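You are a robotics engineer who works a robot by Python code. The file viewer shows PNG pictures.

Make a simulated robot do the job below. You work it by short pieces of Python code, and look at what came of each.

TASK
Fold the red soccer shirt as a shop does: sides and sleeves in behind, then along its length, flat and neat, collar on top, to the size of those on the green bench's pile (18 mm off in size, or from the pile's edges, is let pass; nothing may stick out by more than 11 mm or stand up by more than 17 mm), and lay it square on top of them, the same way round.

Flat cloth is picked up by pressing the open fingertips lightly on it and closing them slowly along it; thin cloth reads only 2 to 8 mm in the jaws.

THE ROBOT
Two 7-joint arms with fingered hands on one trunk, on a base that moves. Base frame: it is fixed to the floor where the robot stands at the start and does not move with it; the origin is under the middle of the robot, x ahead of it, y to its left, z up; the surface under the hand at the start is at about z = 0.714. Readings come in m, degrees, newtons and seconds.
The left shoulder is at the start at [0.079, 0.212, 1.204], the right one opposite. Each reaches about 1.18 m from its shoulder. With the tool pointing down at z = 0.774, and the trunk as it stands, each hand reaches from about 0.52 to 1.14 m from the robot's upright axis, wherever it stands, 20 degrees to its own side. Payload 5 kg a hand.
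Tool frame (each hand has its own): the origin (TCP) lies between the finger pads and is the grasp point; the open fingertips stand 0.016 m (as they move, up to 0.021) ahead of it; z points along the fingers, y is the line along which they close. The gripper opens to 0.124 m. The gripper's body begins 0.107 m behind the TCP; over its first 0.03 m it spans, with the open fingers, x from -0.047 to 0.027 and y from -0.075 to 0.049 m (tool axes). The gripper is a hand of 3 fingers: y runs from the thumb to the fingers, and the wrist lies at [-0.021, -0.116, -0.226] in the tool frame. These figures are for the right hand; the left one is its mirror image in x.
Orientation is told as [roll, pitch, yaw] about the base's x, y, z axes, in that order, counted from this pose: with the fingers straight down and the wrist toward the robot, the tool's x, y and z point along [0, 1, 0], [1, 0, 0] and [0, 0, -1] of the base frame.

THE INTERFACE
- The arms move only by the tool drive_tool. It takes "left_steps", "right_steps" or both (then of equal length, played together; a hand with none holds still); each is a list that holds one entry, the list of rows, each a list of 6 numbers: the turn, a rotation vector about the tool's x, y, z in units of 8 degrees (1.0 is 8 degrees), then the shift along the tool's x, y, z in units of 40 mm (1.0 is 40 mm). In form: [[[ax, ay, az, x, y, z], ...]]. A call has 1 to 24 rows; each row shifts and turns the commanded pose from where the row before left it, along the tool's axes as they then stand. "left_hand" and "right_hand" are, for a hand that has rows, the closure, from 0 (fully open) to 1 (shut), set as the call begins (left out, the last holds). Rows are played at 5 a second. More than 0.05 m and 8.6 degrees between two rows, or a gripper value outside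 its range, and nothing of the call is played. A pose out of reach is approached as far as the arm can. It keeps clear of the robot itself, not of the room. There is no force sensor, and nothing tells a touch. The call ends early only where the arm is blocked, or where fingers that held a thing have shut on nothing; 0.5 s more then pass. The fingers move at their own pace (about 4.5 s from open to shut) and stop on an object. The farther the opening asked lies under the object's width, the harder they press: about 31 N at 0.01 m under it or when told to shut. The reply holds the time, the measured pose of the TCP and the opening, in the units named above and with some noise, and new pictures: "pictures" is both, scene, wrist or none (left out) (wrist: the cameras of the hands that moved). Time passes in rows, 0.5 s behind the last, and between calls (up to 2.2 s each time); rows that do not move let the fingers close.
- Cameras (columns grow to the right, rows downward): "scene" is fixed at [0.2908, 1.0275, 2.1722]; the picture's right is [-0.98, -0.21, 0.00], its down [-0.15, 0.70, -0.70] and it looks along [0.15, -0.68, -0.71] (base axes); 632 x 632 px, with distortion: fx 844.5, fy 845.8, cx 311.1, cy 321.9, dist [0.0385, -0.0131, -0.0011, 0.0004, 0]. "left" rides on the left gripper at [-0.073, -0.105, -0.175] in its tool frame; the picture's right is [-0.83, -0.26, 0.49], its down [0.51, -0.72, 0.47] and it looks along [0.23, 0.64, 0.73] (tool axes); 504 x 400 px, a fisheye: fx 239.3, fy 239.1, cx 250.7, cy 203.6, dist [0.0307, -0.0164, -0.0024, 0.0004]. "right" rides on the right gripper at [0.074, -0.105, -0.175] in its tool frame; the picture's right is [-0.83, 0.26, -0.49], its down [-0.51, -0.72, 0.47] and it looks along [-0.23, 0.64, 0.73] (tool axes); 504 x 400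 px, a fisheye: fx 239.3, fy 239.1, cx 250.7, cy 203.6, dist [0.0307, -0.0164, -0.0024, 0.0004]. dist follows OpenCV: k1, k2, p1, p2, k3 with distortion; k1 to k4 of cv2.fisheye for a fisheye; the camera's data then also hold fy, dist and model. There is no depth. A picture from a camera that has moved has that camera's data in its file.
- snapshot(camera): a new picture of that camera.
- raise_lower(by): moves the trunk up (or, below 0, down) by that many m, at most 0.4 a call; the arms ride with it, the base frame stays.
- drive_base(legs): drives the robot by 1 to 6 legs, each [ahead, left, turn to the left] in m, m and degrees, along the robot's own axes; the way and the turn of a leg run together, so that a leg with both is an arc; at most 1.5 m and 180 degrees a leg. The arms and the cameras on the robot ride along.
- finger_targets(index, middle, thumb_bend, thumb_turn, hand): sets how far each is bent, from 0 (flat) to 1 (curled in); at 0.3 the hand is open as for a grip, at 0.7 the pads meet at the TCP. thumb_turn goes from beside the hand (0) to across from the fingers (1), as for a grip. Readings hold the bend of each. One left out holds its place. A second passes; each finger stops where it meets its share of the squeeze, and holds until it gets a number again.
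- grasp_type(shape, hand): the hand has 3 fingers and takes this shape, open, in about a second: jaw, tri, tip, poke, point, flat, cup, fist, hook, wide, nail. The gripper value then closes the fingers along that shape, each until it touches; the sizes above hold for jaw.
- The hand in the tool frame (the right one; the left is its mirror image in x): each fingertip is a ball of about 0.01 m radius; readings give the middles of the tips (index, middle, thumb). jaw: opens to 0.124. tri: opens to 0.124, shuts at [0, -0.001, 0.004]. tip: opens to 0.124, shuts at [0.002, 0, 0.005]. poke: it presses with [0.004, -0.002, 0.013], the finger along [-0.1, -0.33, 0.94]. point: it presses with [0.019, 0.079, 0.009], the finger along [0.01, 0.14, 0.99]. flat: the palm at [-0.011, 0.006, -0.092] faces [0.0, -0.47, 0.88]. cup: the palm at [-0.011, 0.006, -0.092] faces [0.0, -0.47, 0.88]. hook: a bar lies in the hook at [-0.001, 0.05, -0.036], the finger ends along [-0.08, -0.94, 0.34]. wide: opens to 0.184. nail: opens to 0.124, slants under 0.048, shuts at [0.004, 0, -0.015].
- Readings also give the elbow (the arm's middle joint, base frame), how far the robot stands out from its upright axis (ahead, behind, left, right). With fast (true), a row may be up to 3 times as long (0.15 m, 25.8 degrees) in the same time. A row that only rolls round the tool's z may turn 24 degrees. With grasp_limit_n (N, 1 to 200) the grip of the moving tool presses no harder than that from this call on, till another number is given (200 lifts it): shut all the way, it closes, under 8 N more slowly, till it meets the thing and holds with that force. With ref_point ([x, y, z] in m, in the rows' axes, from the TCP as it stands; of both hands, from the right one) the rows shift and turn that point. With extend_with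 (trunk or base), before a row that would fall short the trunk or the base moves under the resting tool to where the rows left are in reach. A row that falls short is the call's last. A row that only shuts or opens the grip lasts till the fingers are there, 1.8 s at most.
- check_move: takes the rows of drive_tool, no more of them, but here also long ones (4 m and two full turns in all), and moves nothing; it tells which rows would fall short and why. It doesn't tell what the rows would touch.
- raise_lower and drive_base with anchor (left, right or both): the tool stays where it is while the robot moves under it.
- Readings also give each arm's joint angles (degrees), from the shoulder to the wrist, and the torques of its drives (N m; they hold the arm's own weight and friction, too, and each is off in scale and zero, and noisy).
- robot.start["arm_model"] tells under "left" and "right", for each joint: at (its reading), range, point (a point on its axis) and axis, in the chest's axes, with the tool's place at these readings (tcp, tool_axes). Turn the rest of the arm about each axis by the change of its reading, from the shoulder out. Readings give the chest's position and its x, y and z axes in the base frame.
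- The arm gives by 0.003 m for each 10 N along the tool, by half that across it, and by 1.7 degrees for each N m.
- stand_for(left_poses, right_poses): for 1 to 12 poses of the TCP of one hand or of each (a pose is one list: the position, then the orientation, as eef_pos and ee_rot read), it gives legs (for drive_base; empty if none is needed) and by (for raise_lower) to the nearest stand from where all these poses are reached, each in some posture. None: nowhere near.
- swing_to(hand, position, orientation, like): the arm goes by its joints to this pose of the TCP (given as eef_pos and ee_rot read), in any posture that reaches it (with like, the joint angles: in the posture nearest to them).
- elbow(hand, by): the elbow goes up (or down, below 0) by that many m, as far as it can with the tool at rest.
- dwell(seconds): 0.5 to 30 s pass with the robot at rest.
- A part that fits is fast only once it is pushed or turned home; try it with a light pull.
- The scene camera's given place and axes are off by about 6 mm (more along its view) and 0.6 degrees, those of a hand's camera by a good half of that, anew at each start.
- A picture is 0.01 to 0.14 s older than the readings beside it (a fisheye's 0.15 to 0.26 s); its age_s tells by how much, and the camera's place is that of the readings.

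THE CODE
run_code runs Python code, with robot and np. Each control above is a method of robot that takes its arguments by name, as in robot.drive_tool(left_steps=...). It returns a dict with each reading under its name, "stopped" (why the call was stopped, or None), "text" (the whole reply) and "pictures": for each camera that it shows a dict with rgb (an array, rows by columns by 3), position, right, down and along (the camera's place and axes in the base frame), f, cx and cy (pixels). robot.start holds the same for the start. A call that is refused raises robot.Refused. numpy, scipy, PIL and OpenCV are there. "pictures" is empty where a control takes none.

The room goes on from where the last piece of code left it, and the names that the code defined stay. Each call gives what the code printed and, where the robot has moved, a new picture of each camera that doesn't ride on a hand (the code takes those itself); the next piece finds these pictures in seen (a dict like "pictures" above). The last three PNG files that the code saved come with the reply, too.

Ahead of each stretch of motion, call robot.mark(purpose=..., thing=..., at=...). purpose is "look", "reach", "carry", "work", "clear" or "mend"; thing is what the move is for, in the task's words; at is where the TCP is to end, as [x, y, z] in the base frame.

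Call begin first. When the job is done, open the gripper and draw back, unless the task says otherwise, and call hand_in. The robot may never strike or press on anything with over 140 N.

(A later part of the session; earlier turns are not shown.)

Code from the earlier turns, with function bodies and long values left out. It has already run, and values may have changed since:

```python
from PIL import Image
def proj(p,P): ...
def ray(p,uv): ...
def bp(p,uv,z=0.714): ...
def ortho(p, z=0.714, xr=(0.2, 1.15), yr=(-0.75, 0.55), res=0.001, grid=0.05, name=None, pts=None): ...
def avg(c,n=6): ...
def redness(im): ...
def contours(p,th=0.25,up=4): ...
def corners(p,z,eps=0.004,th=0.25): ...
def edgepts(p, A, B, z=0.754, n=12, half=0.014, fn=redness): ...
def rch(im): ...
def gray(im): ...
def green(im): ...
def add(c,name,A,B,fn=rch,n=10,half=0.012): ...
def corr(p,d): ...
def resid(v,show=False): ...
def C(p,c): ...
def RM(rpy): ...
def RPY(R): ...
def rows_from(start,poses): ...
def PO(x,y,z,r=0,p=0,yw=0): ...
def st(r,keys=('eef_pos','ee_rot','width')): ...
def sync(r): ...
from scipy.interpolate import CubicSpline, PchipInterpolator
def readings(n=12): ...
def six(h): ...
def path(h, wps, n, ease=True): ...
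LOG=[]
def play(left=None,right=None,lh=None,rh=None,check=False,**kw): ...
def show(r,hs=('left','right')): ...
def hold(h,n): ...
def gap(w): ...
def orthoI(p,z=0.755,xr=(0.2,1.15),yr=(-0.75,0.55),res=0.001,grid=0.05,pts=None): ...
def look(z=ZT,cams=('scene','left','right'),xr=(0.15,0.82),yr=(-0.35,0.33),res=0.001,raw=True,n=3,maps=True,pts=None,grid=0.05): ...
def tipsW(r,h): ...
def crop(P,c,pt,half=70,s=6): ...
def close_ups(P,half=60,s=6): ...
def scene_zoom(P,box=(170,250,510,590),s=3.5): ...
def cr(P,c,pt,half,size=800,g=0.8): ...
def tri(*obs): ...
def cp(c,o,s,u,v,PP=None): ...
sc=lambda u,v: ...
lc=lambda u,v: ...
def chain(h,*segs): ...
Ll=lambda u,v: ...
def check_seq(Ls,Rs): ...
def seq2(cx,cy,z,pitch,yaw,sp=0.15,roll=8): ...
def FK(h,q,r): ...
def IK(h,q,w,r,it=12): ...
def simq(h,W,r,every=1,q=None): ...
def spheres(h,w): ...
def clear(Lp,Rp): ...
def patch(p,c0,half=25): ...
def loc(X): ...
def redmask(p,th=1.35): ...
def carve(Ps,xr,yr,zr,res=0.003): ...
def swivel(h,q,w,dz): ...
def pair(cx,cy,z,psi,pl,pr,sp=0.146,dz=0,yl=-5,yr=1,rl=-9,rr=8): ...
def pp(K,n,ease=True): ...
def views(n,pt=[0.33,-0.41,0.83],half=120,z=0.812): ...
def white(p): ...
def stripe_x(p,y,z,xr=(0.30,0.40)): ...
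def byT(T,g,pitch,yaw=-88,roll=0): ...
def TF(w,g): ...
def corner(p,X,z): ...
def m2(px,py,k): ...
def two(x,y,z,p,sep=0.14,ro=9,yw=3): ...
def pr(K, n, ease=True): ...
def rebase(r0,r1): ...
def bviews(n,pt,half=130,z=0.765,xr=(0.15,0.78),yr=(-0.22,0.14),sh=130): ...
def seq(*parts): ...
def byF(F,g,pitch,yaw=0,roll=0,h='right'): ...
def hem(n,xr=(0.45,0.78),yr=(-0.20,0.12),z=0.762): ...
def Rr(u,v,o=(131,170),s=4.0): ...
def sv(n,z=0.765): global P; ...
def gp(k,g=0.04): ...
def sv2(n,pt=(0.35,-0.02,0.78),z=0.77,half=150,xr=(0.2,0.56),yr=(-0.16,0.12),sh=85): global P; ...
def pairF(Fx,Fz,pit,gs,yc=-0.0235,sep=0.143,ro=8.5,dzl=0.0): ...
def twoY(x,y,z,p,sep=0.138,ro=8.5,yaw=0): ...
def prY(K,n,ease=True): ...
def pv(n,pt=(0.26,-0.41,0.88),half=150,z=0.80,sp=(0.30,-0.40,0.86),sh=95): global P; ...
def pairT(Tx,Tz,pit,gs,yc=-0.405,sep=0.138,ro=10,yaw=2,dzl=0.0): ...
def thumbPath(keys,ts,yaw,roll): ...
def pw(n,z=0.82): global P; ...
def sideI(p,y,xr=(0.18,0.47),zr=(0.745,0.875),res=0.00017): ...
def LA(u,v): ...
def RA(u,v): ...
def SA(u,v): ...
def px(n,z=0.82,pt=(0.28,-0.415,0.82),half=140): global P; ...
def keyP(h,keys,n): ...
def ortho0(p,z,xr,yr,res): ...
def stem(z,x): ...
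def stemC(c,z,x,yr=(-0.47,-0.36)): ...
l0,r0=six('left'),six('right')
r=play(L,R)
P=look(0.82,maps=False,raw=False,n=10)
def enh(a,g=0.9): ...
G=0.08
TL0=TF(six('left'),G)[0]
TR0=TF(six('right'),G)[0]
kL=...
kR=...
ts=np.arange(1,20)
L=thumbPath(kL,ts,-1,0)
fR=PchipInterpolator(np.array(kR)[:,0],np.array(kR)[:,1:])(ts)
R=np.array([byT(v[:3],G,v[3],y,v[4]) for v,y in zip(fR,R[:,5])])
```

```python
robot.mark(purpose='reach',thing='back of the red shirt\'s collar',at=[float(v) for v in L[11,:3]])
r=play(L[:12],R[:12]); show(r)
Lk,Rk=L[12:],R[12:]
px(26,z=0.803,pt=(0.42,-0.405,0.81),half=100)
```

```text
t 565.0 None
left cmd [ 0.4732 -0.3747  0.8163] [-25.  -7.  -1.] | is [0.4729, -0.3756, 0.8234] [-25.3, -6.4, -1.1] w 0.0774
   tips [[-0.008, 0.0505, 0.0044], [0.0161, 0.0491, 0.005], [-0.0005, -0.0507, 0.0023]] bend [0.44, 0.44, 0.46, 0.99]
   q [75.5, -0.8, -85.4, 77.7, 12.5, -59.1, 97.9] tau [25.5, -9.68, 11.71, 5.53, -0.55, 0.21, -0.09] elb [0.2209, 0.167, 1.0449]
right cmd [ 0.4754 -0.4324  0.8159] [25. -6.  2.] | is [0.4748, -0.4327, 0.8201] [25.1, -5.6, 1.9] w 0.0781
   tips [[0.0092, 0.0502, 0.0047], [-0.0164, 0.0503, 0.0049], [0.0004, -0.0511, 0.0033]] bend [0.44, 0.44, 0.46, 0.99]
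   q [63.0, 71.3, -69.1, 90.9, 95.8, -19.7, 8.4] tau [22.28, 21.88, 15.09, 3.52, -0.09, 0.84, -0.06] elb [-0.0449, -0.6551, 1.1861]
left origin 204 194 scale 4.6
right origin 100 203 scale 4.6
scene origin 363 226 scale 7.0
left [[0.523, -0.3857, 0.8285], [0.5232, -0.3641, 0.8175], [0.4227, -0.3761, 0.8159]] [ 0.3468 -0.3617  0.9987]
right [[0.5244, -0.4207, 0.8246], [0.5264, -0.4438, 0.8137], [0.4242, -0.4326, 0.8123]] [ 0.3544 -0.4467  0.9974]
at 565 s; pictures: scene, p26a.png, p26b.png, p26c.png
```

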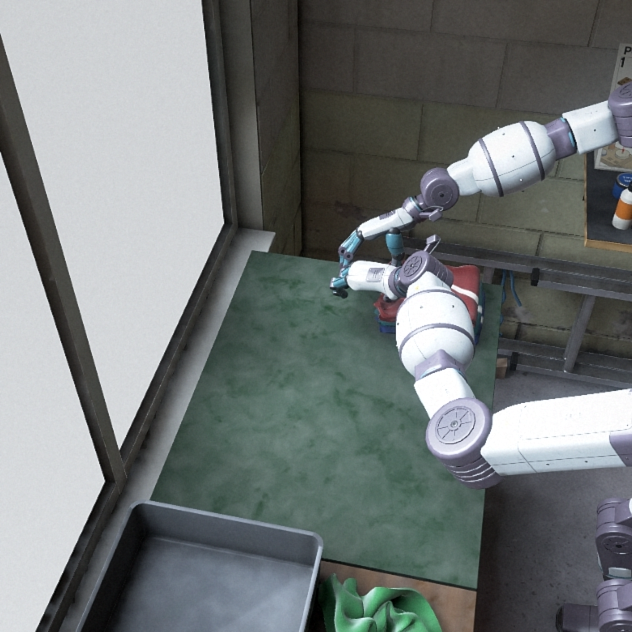

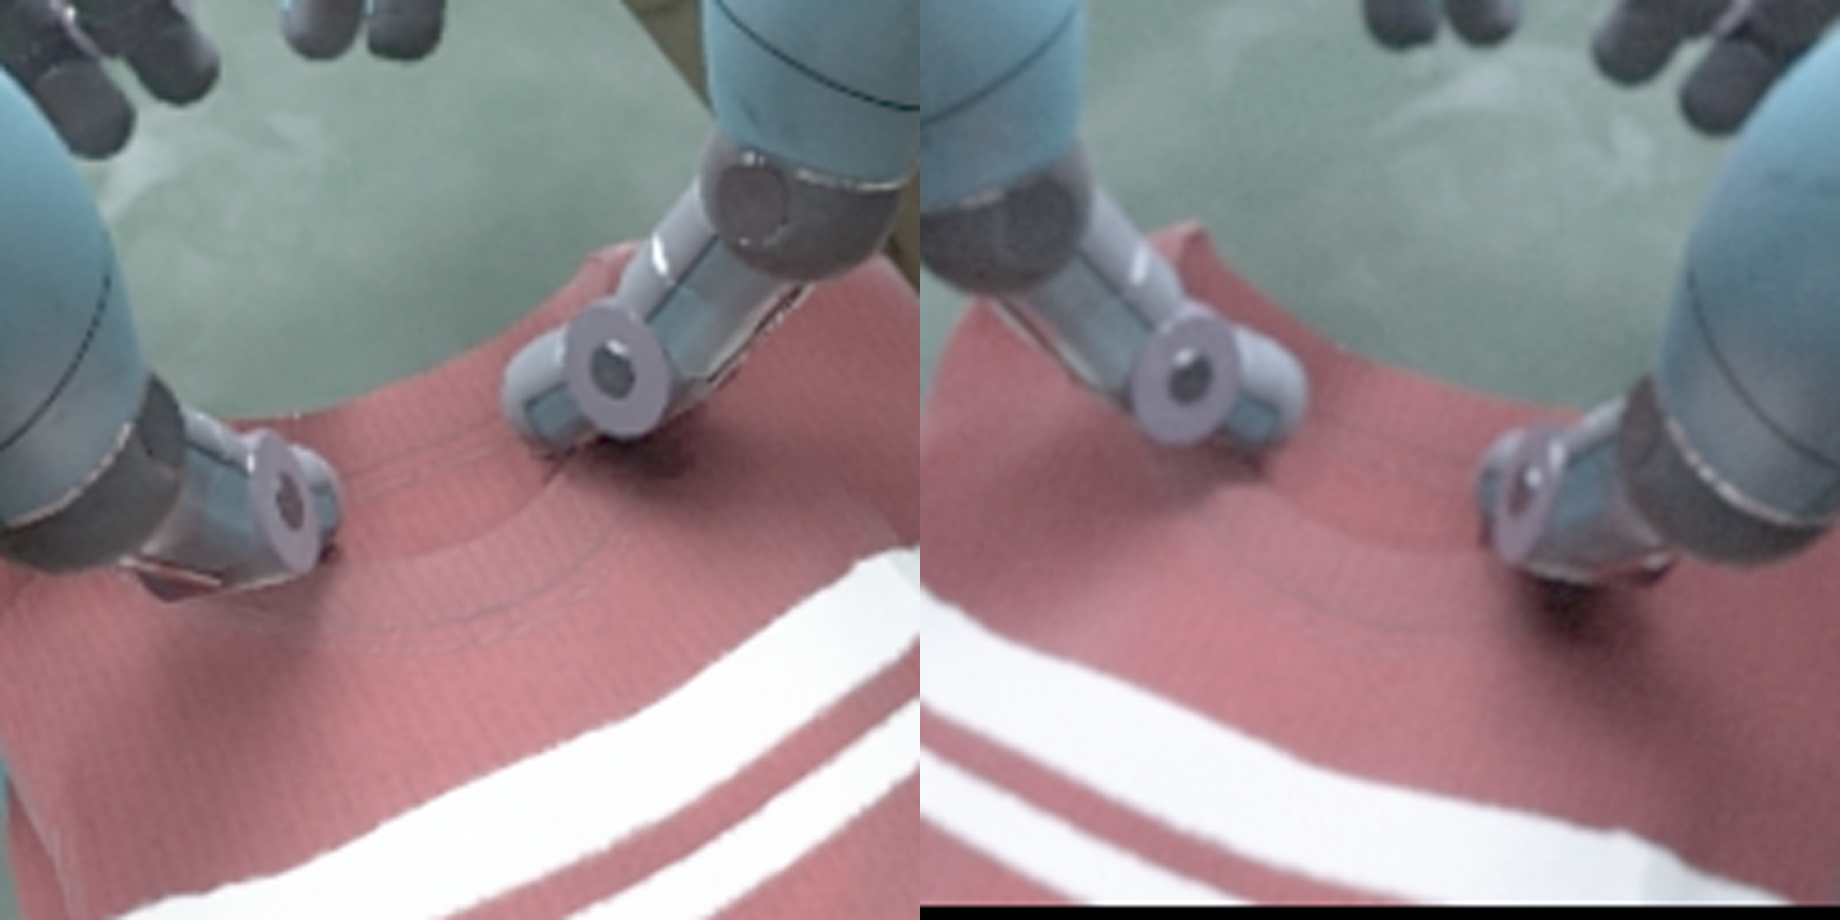

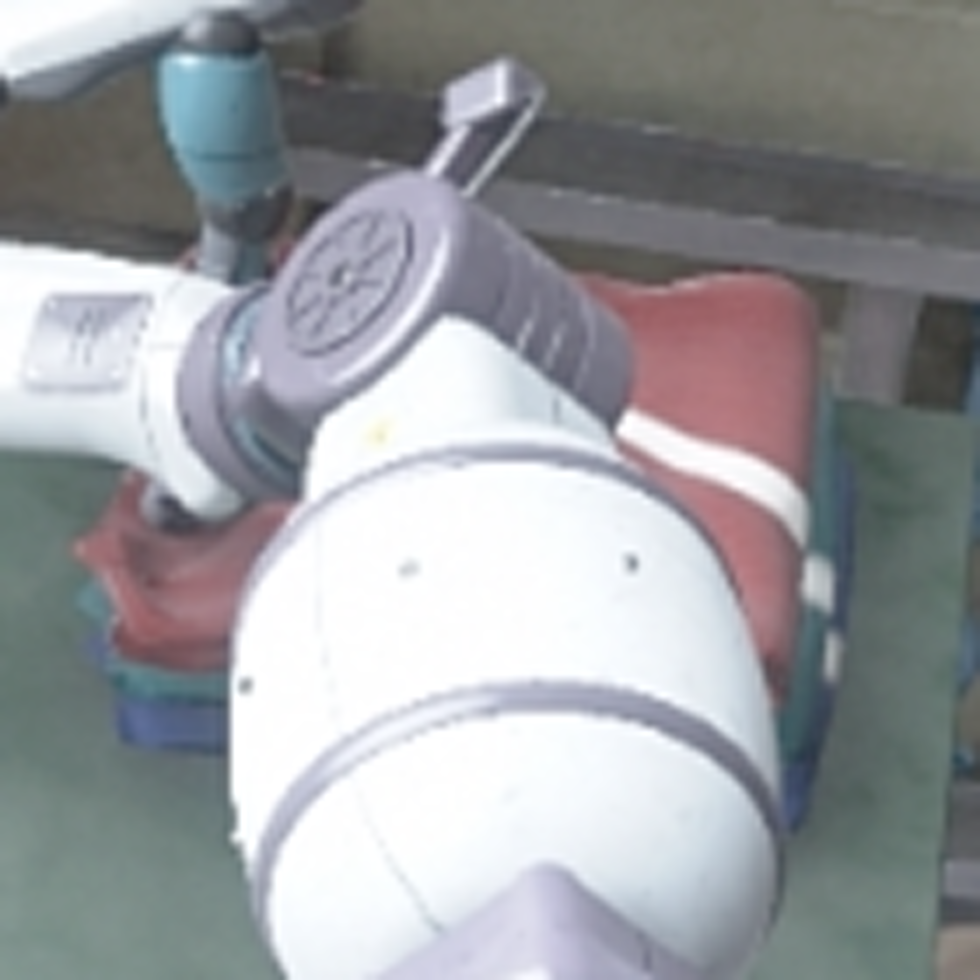

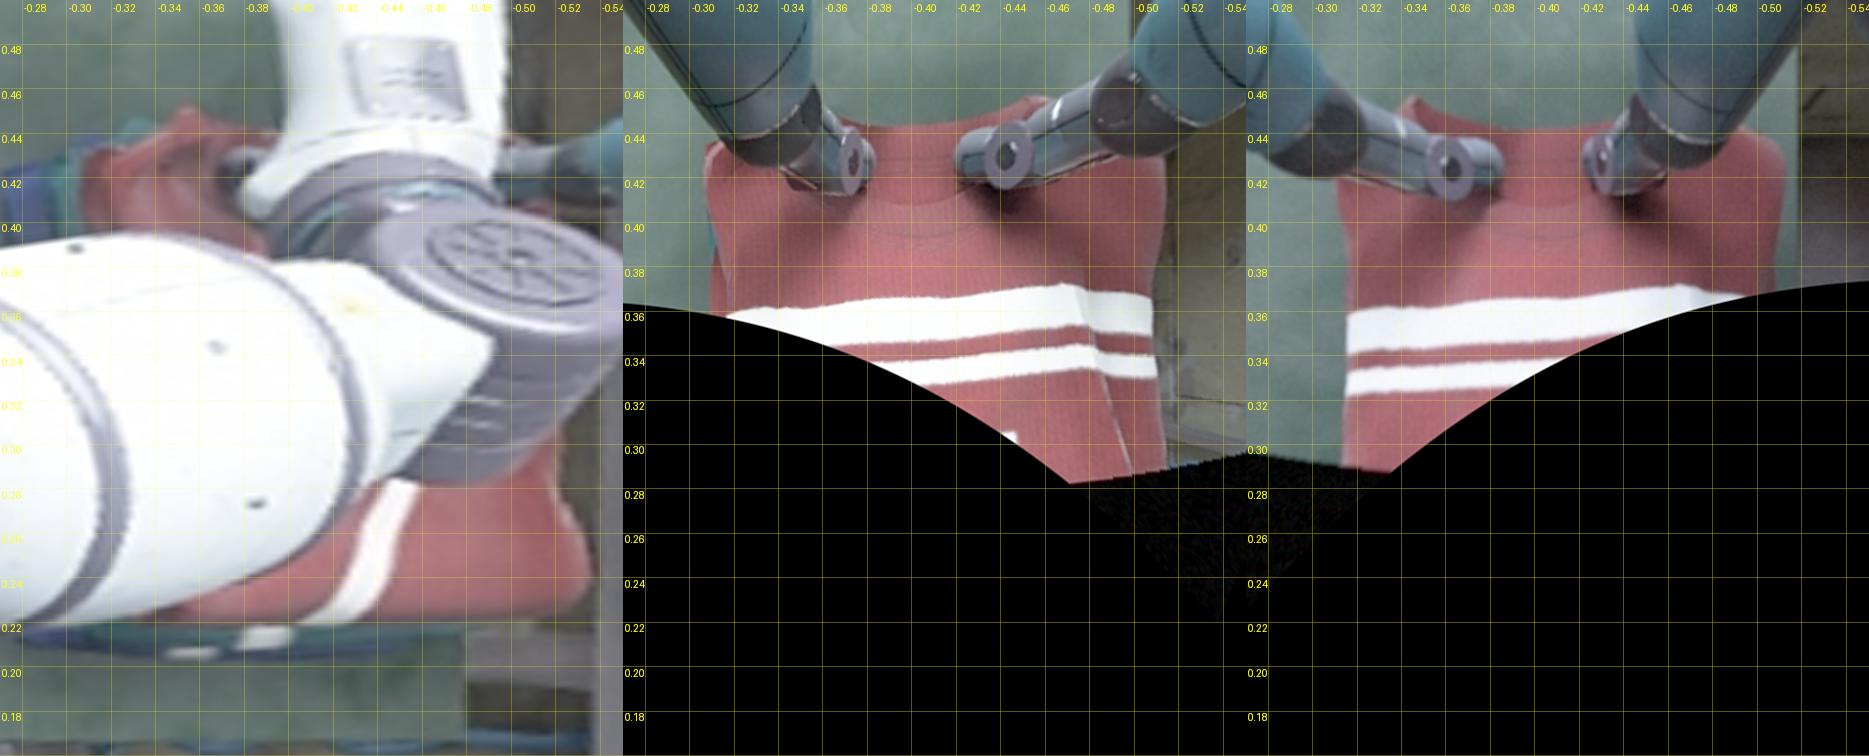

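```python
kL=[(0,0.4235,-0.3755,0.8065,-7,-25),(1,0.4245,-0.3755,0.809,-7,-25),(7,0.4415,-0.3725,0.8055,-7,-25)]
kR=[(0,0.4255,-0.4325,0.807,-6,25),(1,0.4265,-0.4325,0.808,-6,25),(7,0.4435,-0.4355,0.8045,-6,25)]
ts=np.arange(1,8); L=thumbPath(kL,ts,-1,0); R=thumbPath(kR,ts,2,0)
robot.mark(purpose='work',thing='back of the red shirt\'s collar, smoothed forward',at=[float(v) for v in L[-1,:3]])
r=play(L,R); show(r)
px(27,z=0.803,pt=(0.43,-0.405,0.81),half=100)
```

```text
t 567.0 None
left cmd [ 0.4912 -0.3717  0.8153] [-25.  -7.  -1.] | is [0.4873, -0.3736, 0.8237] [-25.4, -6.2, -1.1] w 0.0816
   tips [[-0.008, 0.0505, 0.0044], [0.0161, 0.0491, 0.005], [-0.0011, -0.0529, 0.0041]] bend [0.44, 0.44, 0.43, 0.99]
   q [76.2, -1.0, -85.4, 75.4, 14.0, -57.2, 97.1] tau [28.49, -4.28, 12.55, 3.63, -1.1, -0.41, -0.18] elb [0.2239, 0.165, 1.0509]
right cmd [ 0.4934 -0.4354  0.8134] [25. -6.  2.] | is [0.4903, -0.4353, 0.8192] [25.3, -4.9, 1.8] w 0.0816
   tips [[0.0092, 0.0502, 0.0047], [-0.0164, 0.0503, 0.0049], [0.0019, -0.0529, 0.0039]] bend [0.44, 0.44, 0.43, 0.98]
   q [63.5, 69.2, -68.2, 87.8, 97.5, -21.9, 6.4] tau [23.43, 21.38, 14.57, 1.78, -0.47, 1.62, -0.4] elb [-0.032, -0.6481, 1.1771]
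left origin 209 199 scale 4.6
right origin 95 208 scale 4.6
scene origin 363 226 scale 7.0
left [[0.5374, -0.3837, 0.8286], [0.5376, -0.3622, 0.8176], [0.435, -0.3753, 0.8148]] [ 0.362  -0.3592  0.9989]
right [[0.54, -0.4234, 0.8232], [0.5418, -0.4464, 0.8121], [0.4377, -0.4336, 0.812]] [ 0.3721 -0.4489  0.9975]
at 568 s; pictures: scene, p27a.png, p27b.png, p27c.png
```

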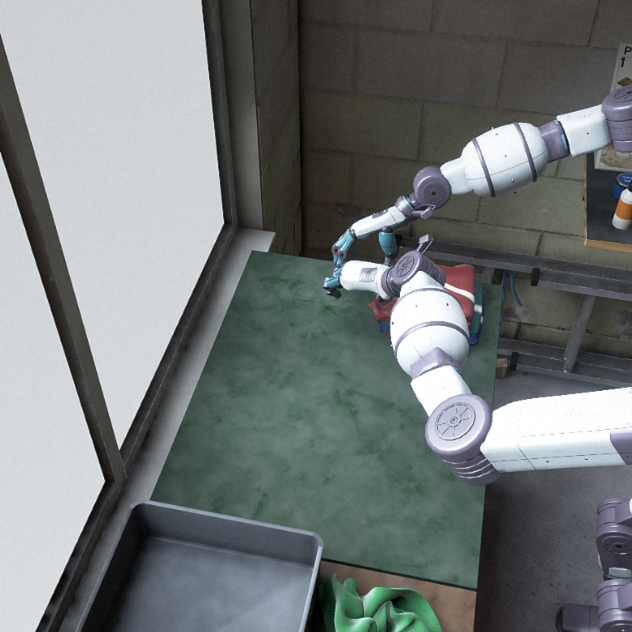

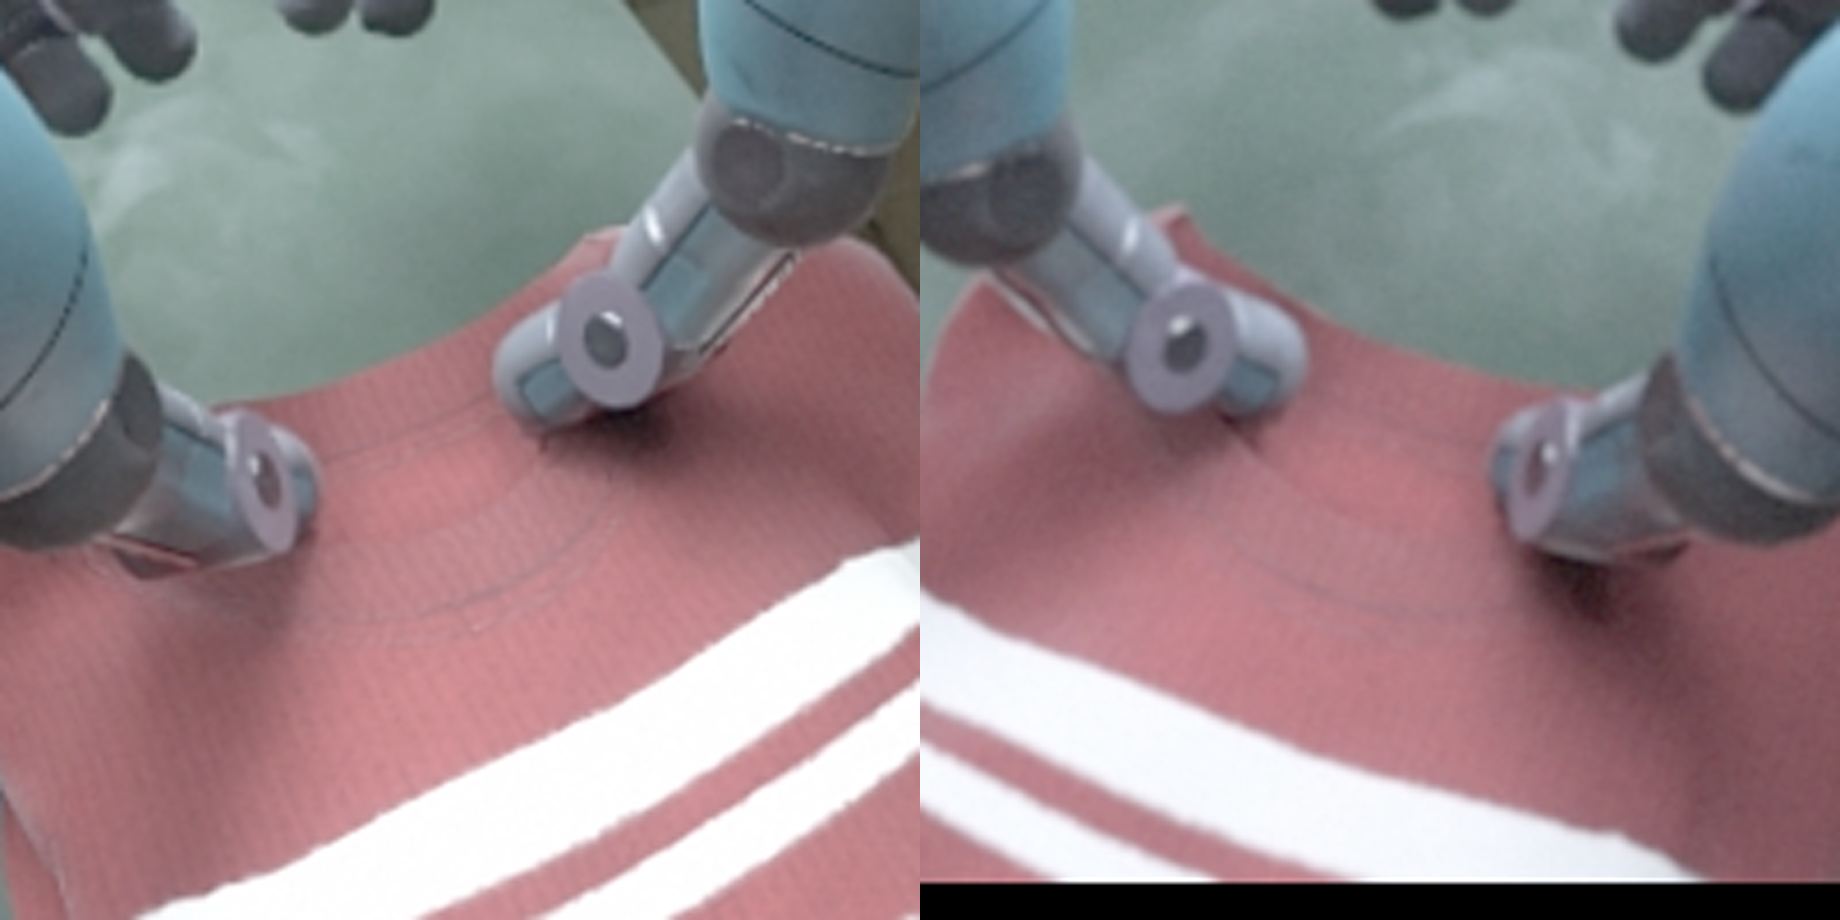

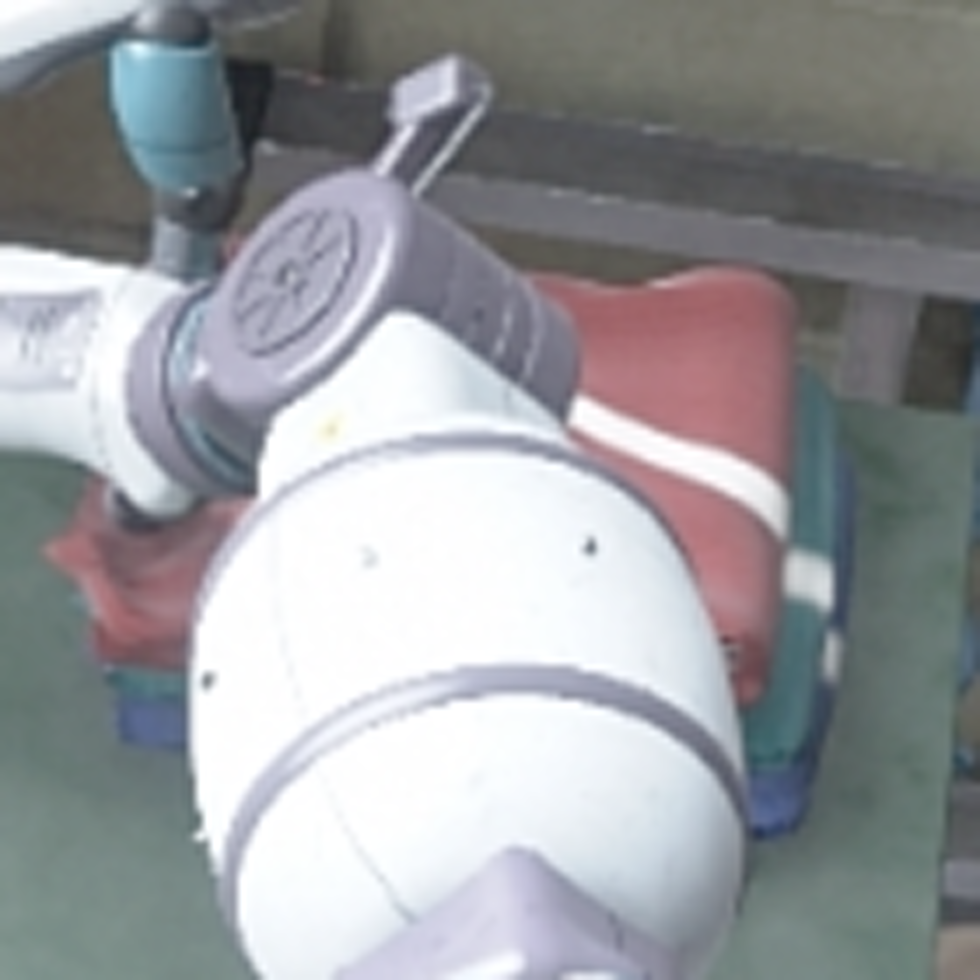

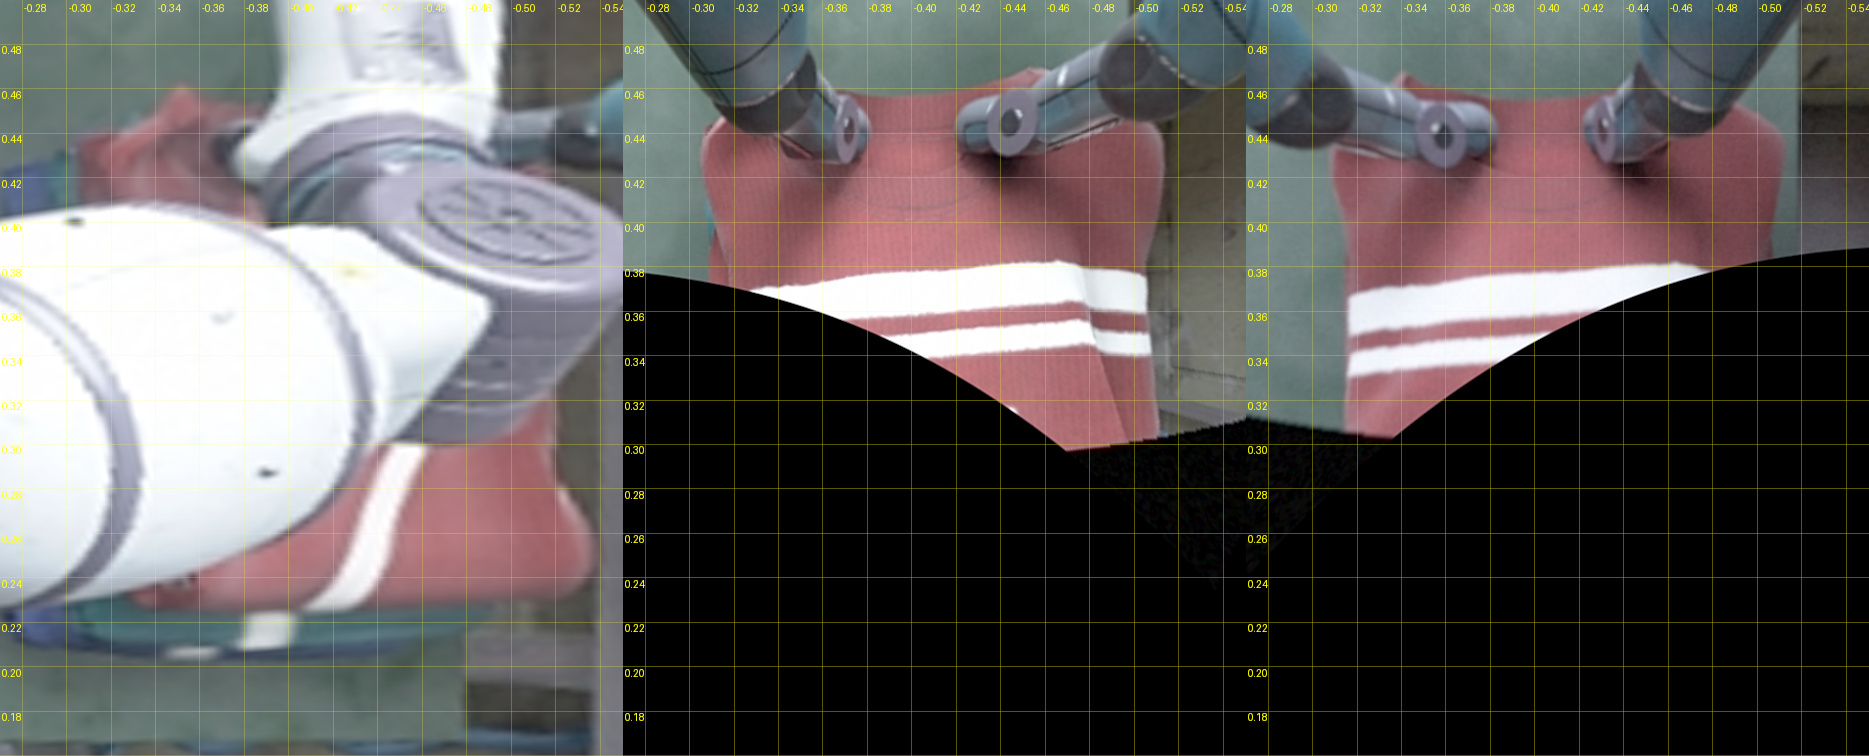

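```python
kL=[(0,0.4415,-0.3725,0.8055,-7,-25),(4,0.4485,-0.3715,0.8085,-7,-25)]
kR=[(0,0.4435,-0.4355,0.8045,-6,25),(4,0.4490,-0.4360,0.8075,-6,25)]
ts=np.arange(1,5); L=thumbPath(kL,ts,-1,0); R=thumbPath(kR,ts,2,0)
lE,rE=L[-1].copy(),R[-1].copy()
Lup=np.array([lE+[-0.001,0,0.008,0,0,0],lE+[-0.003,0,0.018,0,0,0],lE+[-0.005,0.002,0.03,0,0,0]])
Rup=np.array([rE+[-0.001,0,0.008,0,0,0],rE+[-0.003,0,0.018,0,0,0],rE+[-0.005,-0.002,0.03,0,0,0]])
r=play(np.vstack([L,Lup]),np.vstack([R,Rup]))
robot.mark(purpose='reach',thing='fold end of the red shirt',at=[0.24,-0.35,0.872])
L=keyP('left',[[3,0.468,-0.36,0.878,-21,-5,-1],[9,0.33,-0.349,0.89,-12,-2,-1],[14,0.241,-0.349,0.872,-10.5,-2,-1]],14)
R=keyP('right',[[3,0.470,-0.45,0.878,21,-4,3],[9,0.334,-0.478,0.89,12,-1,5],[14,0.246,-0.482,0.872,10.5,-2,5]],14)
play(L,R,check=True); print(np.array(clear(L,R)))
r=play(L,R,lh=gap(0.033),rh=gap(0.033)); show(r)
px(28,pt=(0.28,-0.415,0.82))
```

```text
left_steps max step 0.027 1.9
right_steps max step 0.027 2.0
['every row is in reach']
[0.045 0.044 0.042 0.039 0.036 0.033 0.03  0.027 0.025 0.023 0.021 0.02  0.019 0.019]
t 574.3 None
left cmd [ 0.241 -0.349  0.872] [-10.5  -2.   -1. ] | is [0.2413, -0.3506, 0.8749] [-10.8, -2.2, -0.9] w 0.0339
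   tips [[-0.0091, 0.0256, 0.0048], [0.0154, 0.0272, 0.004], [0.0001, -0.0286, 0.0038]] bend [0.59, 0.59, 0.6, 1.0]
   q [76.2, -3.5, -92.7, 104.8, 16.5, -97.8, 103.9] tau [23.52, -12.44, 18.0, 6.91, -1.22, 0.34, 0.36] elb [0.2192, 0.1441, 1.0482]
right cmd [ 0.246 -0.482  0.872] [10.5 -2.   5. ] | is [0.2458, -0.4811, 0.8726] [10.6, -1.9, 4.7] w 0.0342
   tips [[0.0078, 0.0263, 0.0051], [-0.0157, 0.0265, 0.005], [0.0002, -0.0267, 0.0031]] bend [0.59, 0.59, 0.59, 1.0]
   q [62.4, 99.1, -80.1, 121.8, 51.9, -16.8, 46.2] tau [8.9, 25.97, 14.9, 2.21, -0.16, 1.29, 0.1] elb [-0.2039, -0.69, 1.3461]
left origin 168 79 scale 3.2857142857142856
right origin 55 84 scale 3.2857142857142856
scene origin 363 226 scale 7.0
left [[0.2668, -0.3608, 0.8729], [0.269, -0.3367, 0.8691], [0.2129, -0.3508, 0.8701]] [ 0.1277 -0.3851  1.0558]
right [[0.2714, -0.4704, 0.8699], [0.2736, -0.4934, 0.8657], [0.2192, -0.4825, 0.8687]] [ 0.1336 -0.4525  1.0532]
at 574 s; pictures: scene, p28a.png, p28b.png, p28c.png
```

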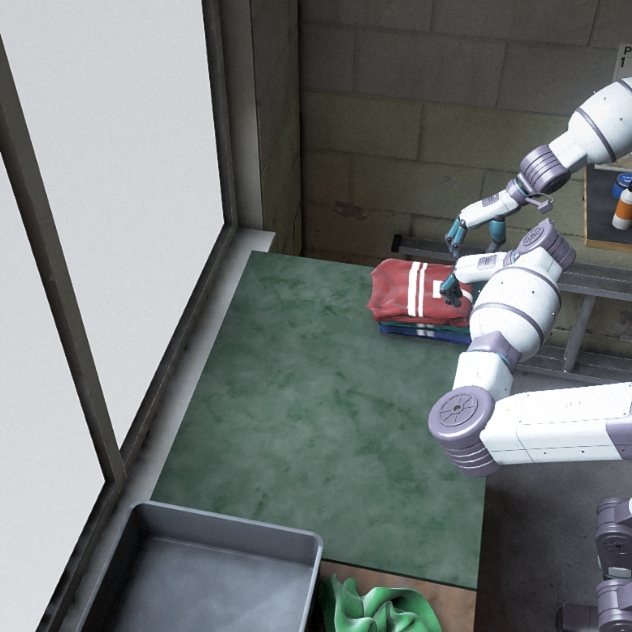

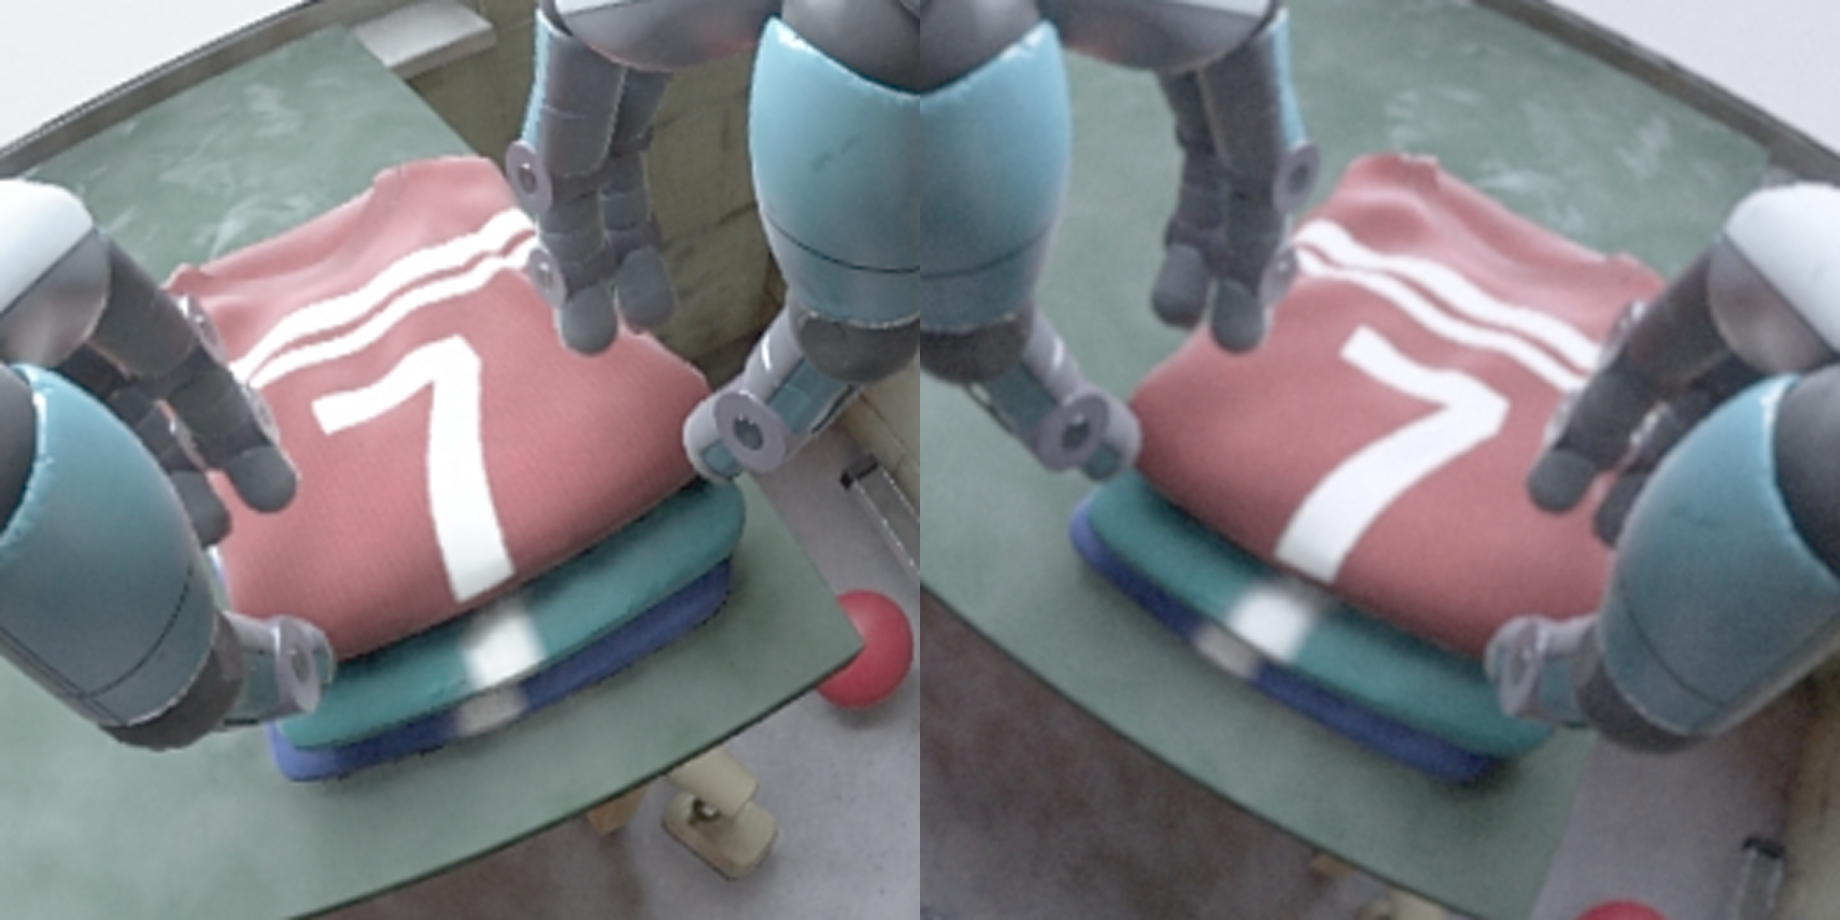

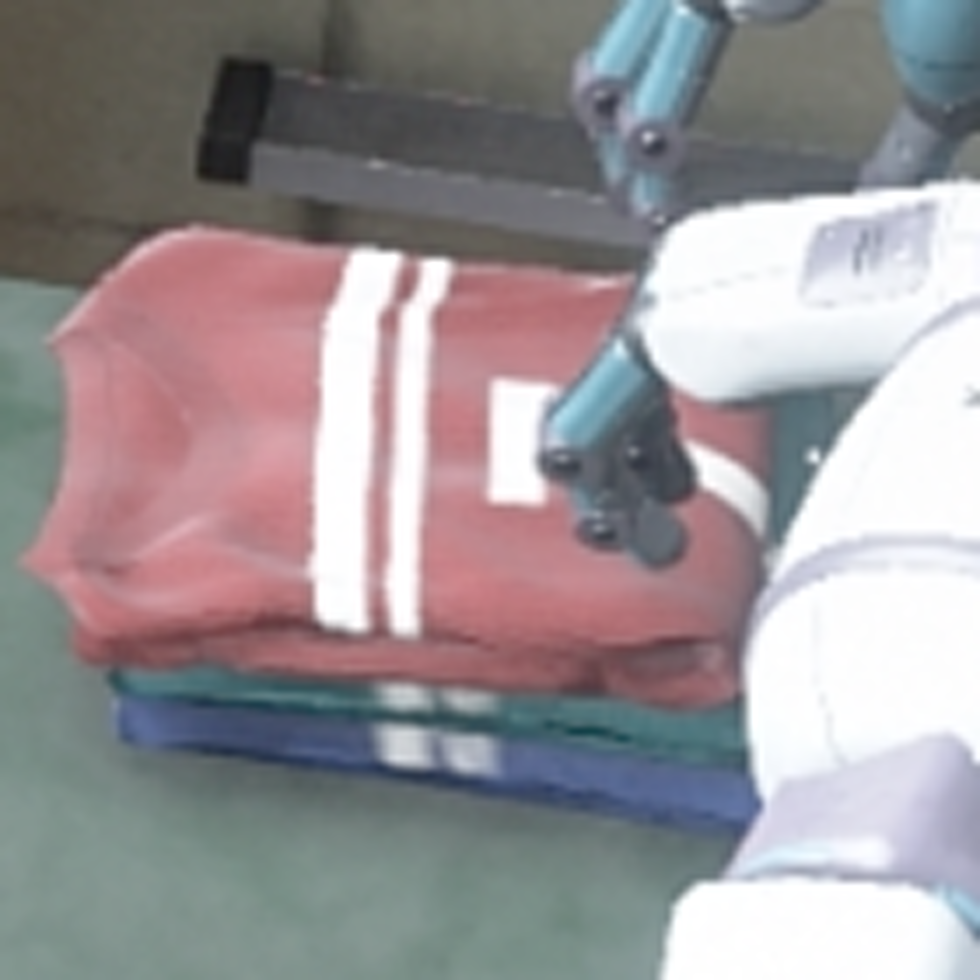

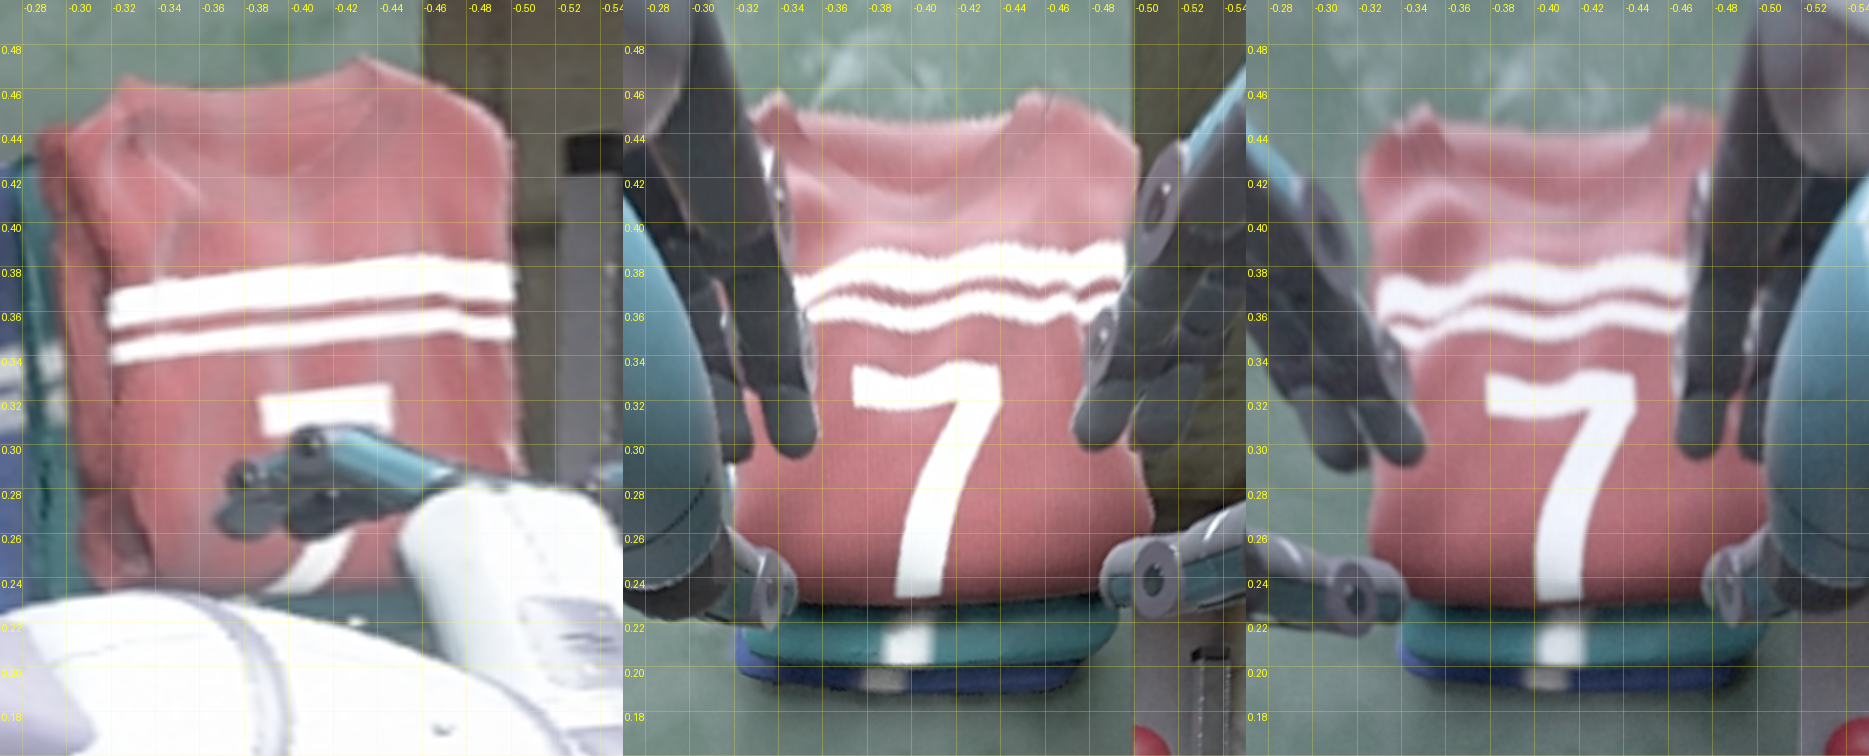

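```python
robot.mark(purpose='reach',thing='fold end of the red shirt',at=[0.258,-0.35,0.8245])
L=keyP('left',[[6,0.2395,-0.349,0.8245,-10.5,-4.5,-1]],6); R=keyP('right',[[6,0.244,-0.481,0.8238,10.5,-3.5,5]],6)
r=play(L,R)
for h in('left','right'): print(h,tipsW(r,h).round(4).tolist())
# closing: see how the fingers moved in time at the last pinch
print(LOG[-1]['clock'])
px(29,pt=(0.26,-0.415,0.82))
```

```text
left [[0.2646, -0.3612, 0.8267], [0.2669, -0.337, 0.8232], [0.2108, -0.3509, 0.8217]]
right [[0.2688, -0.4701, 0.8231], [0.2711, -0.4931, 0.8189], [0.2167, -0.4822, 0.8203]]
576.0
left origin 168 67 scale 3.2857142857142856
right origin 55 72 scale 3.2857142857142856
scene origin 363 226 scale 7.0
left [[0.2646, -0.3612, 0.8267], [0.2669, -0.337, 0.8232], [0.2108, -0.3509, 0.8217]] [ 0.1177 -0.3862  1.0028]
right [[0.2688, -0.4701, 0.8231], [0.2711, -0.4931, 0.8189], [0.2167, -0.4822, 0.8203]] [ 0.1255 -0.4525  1.0021]
at 576 s; pictures: scene, p29a.png, p29b.png, p29c.png
```

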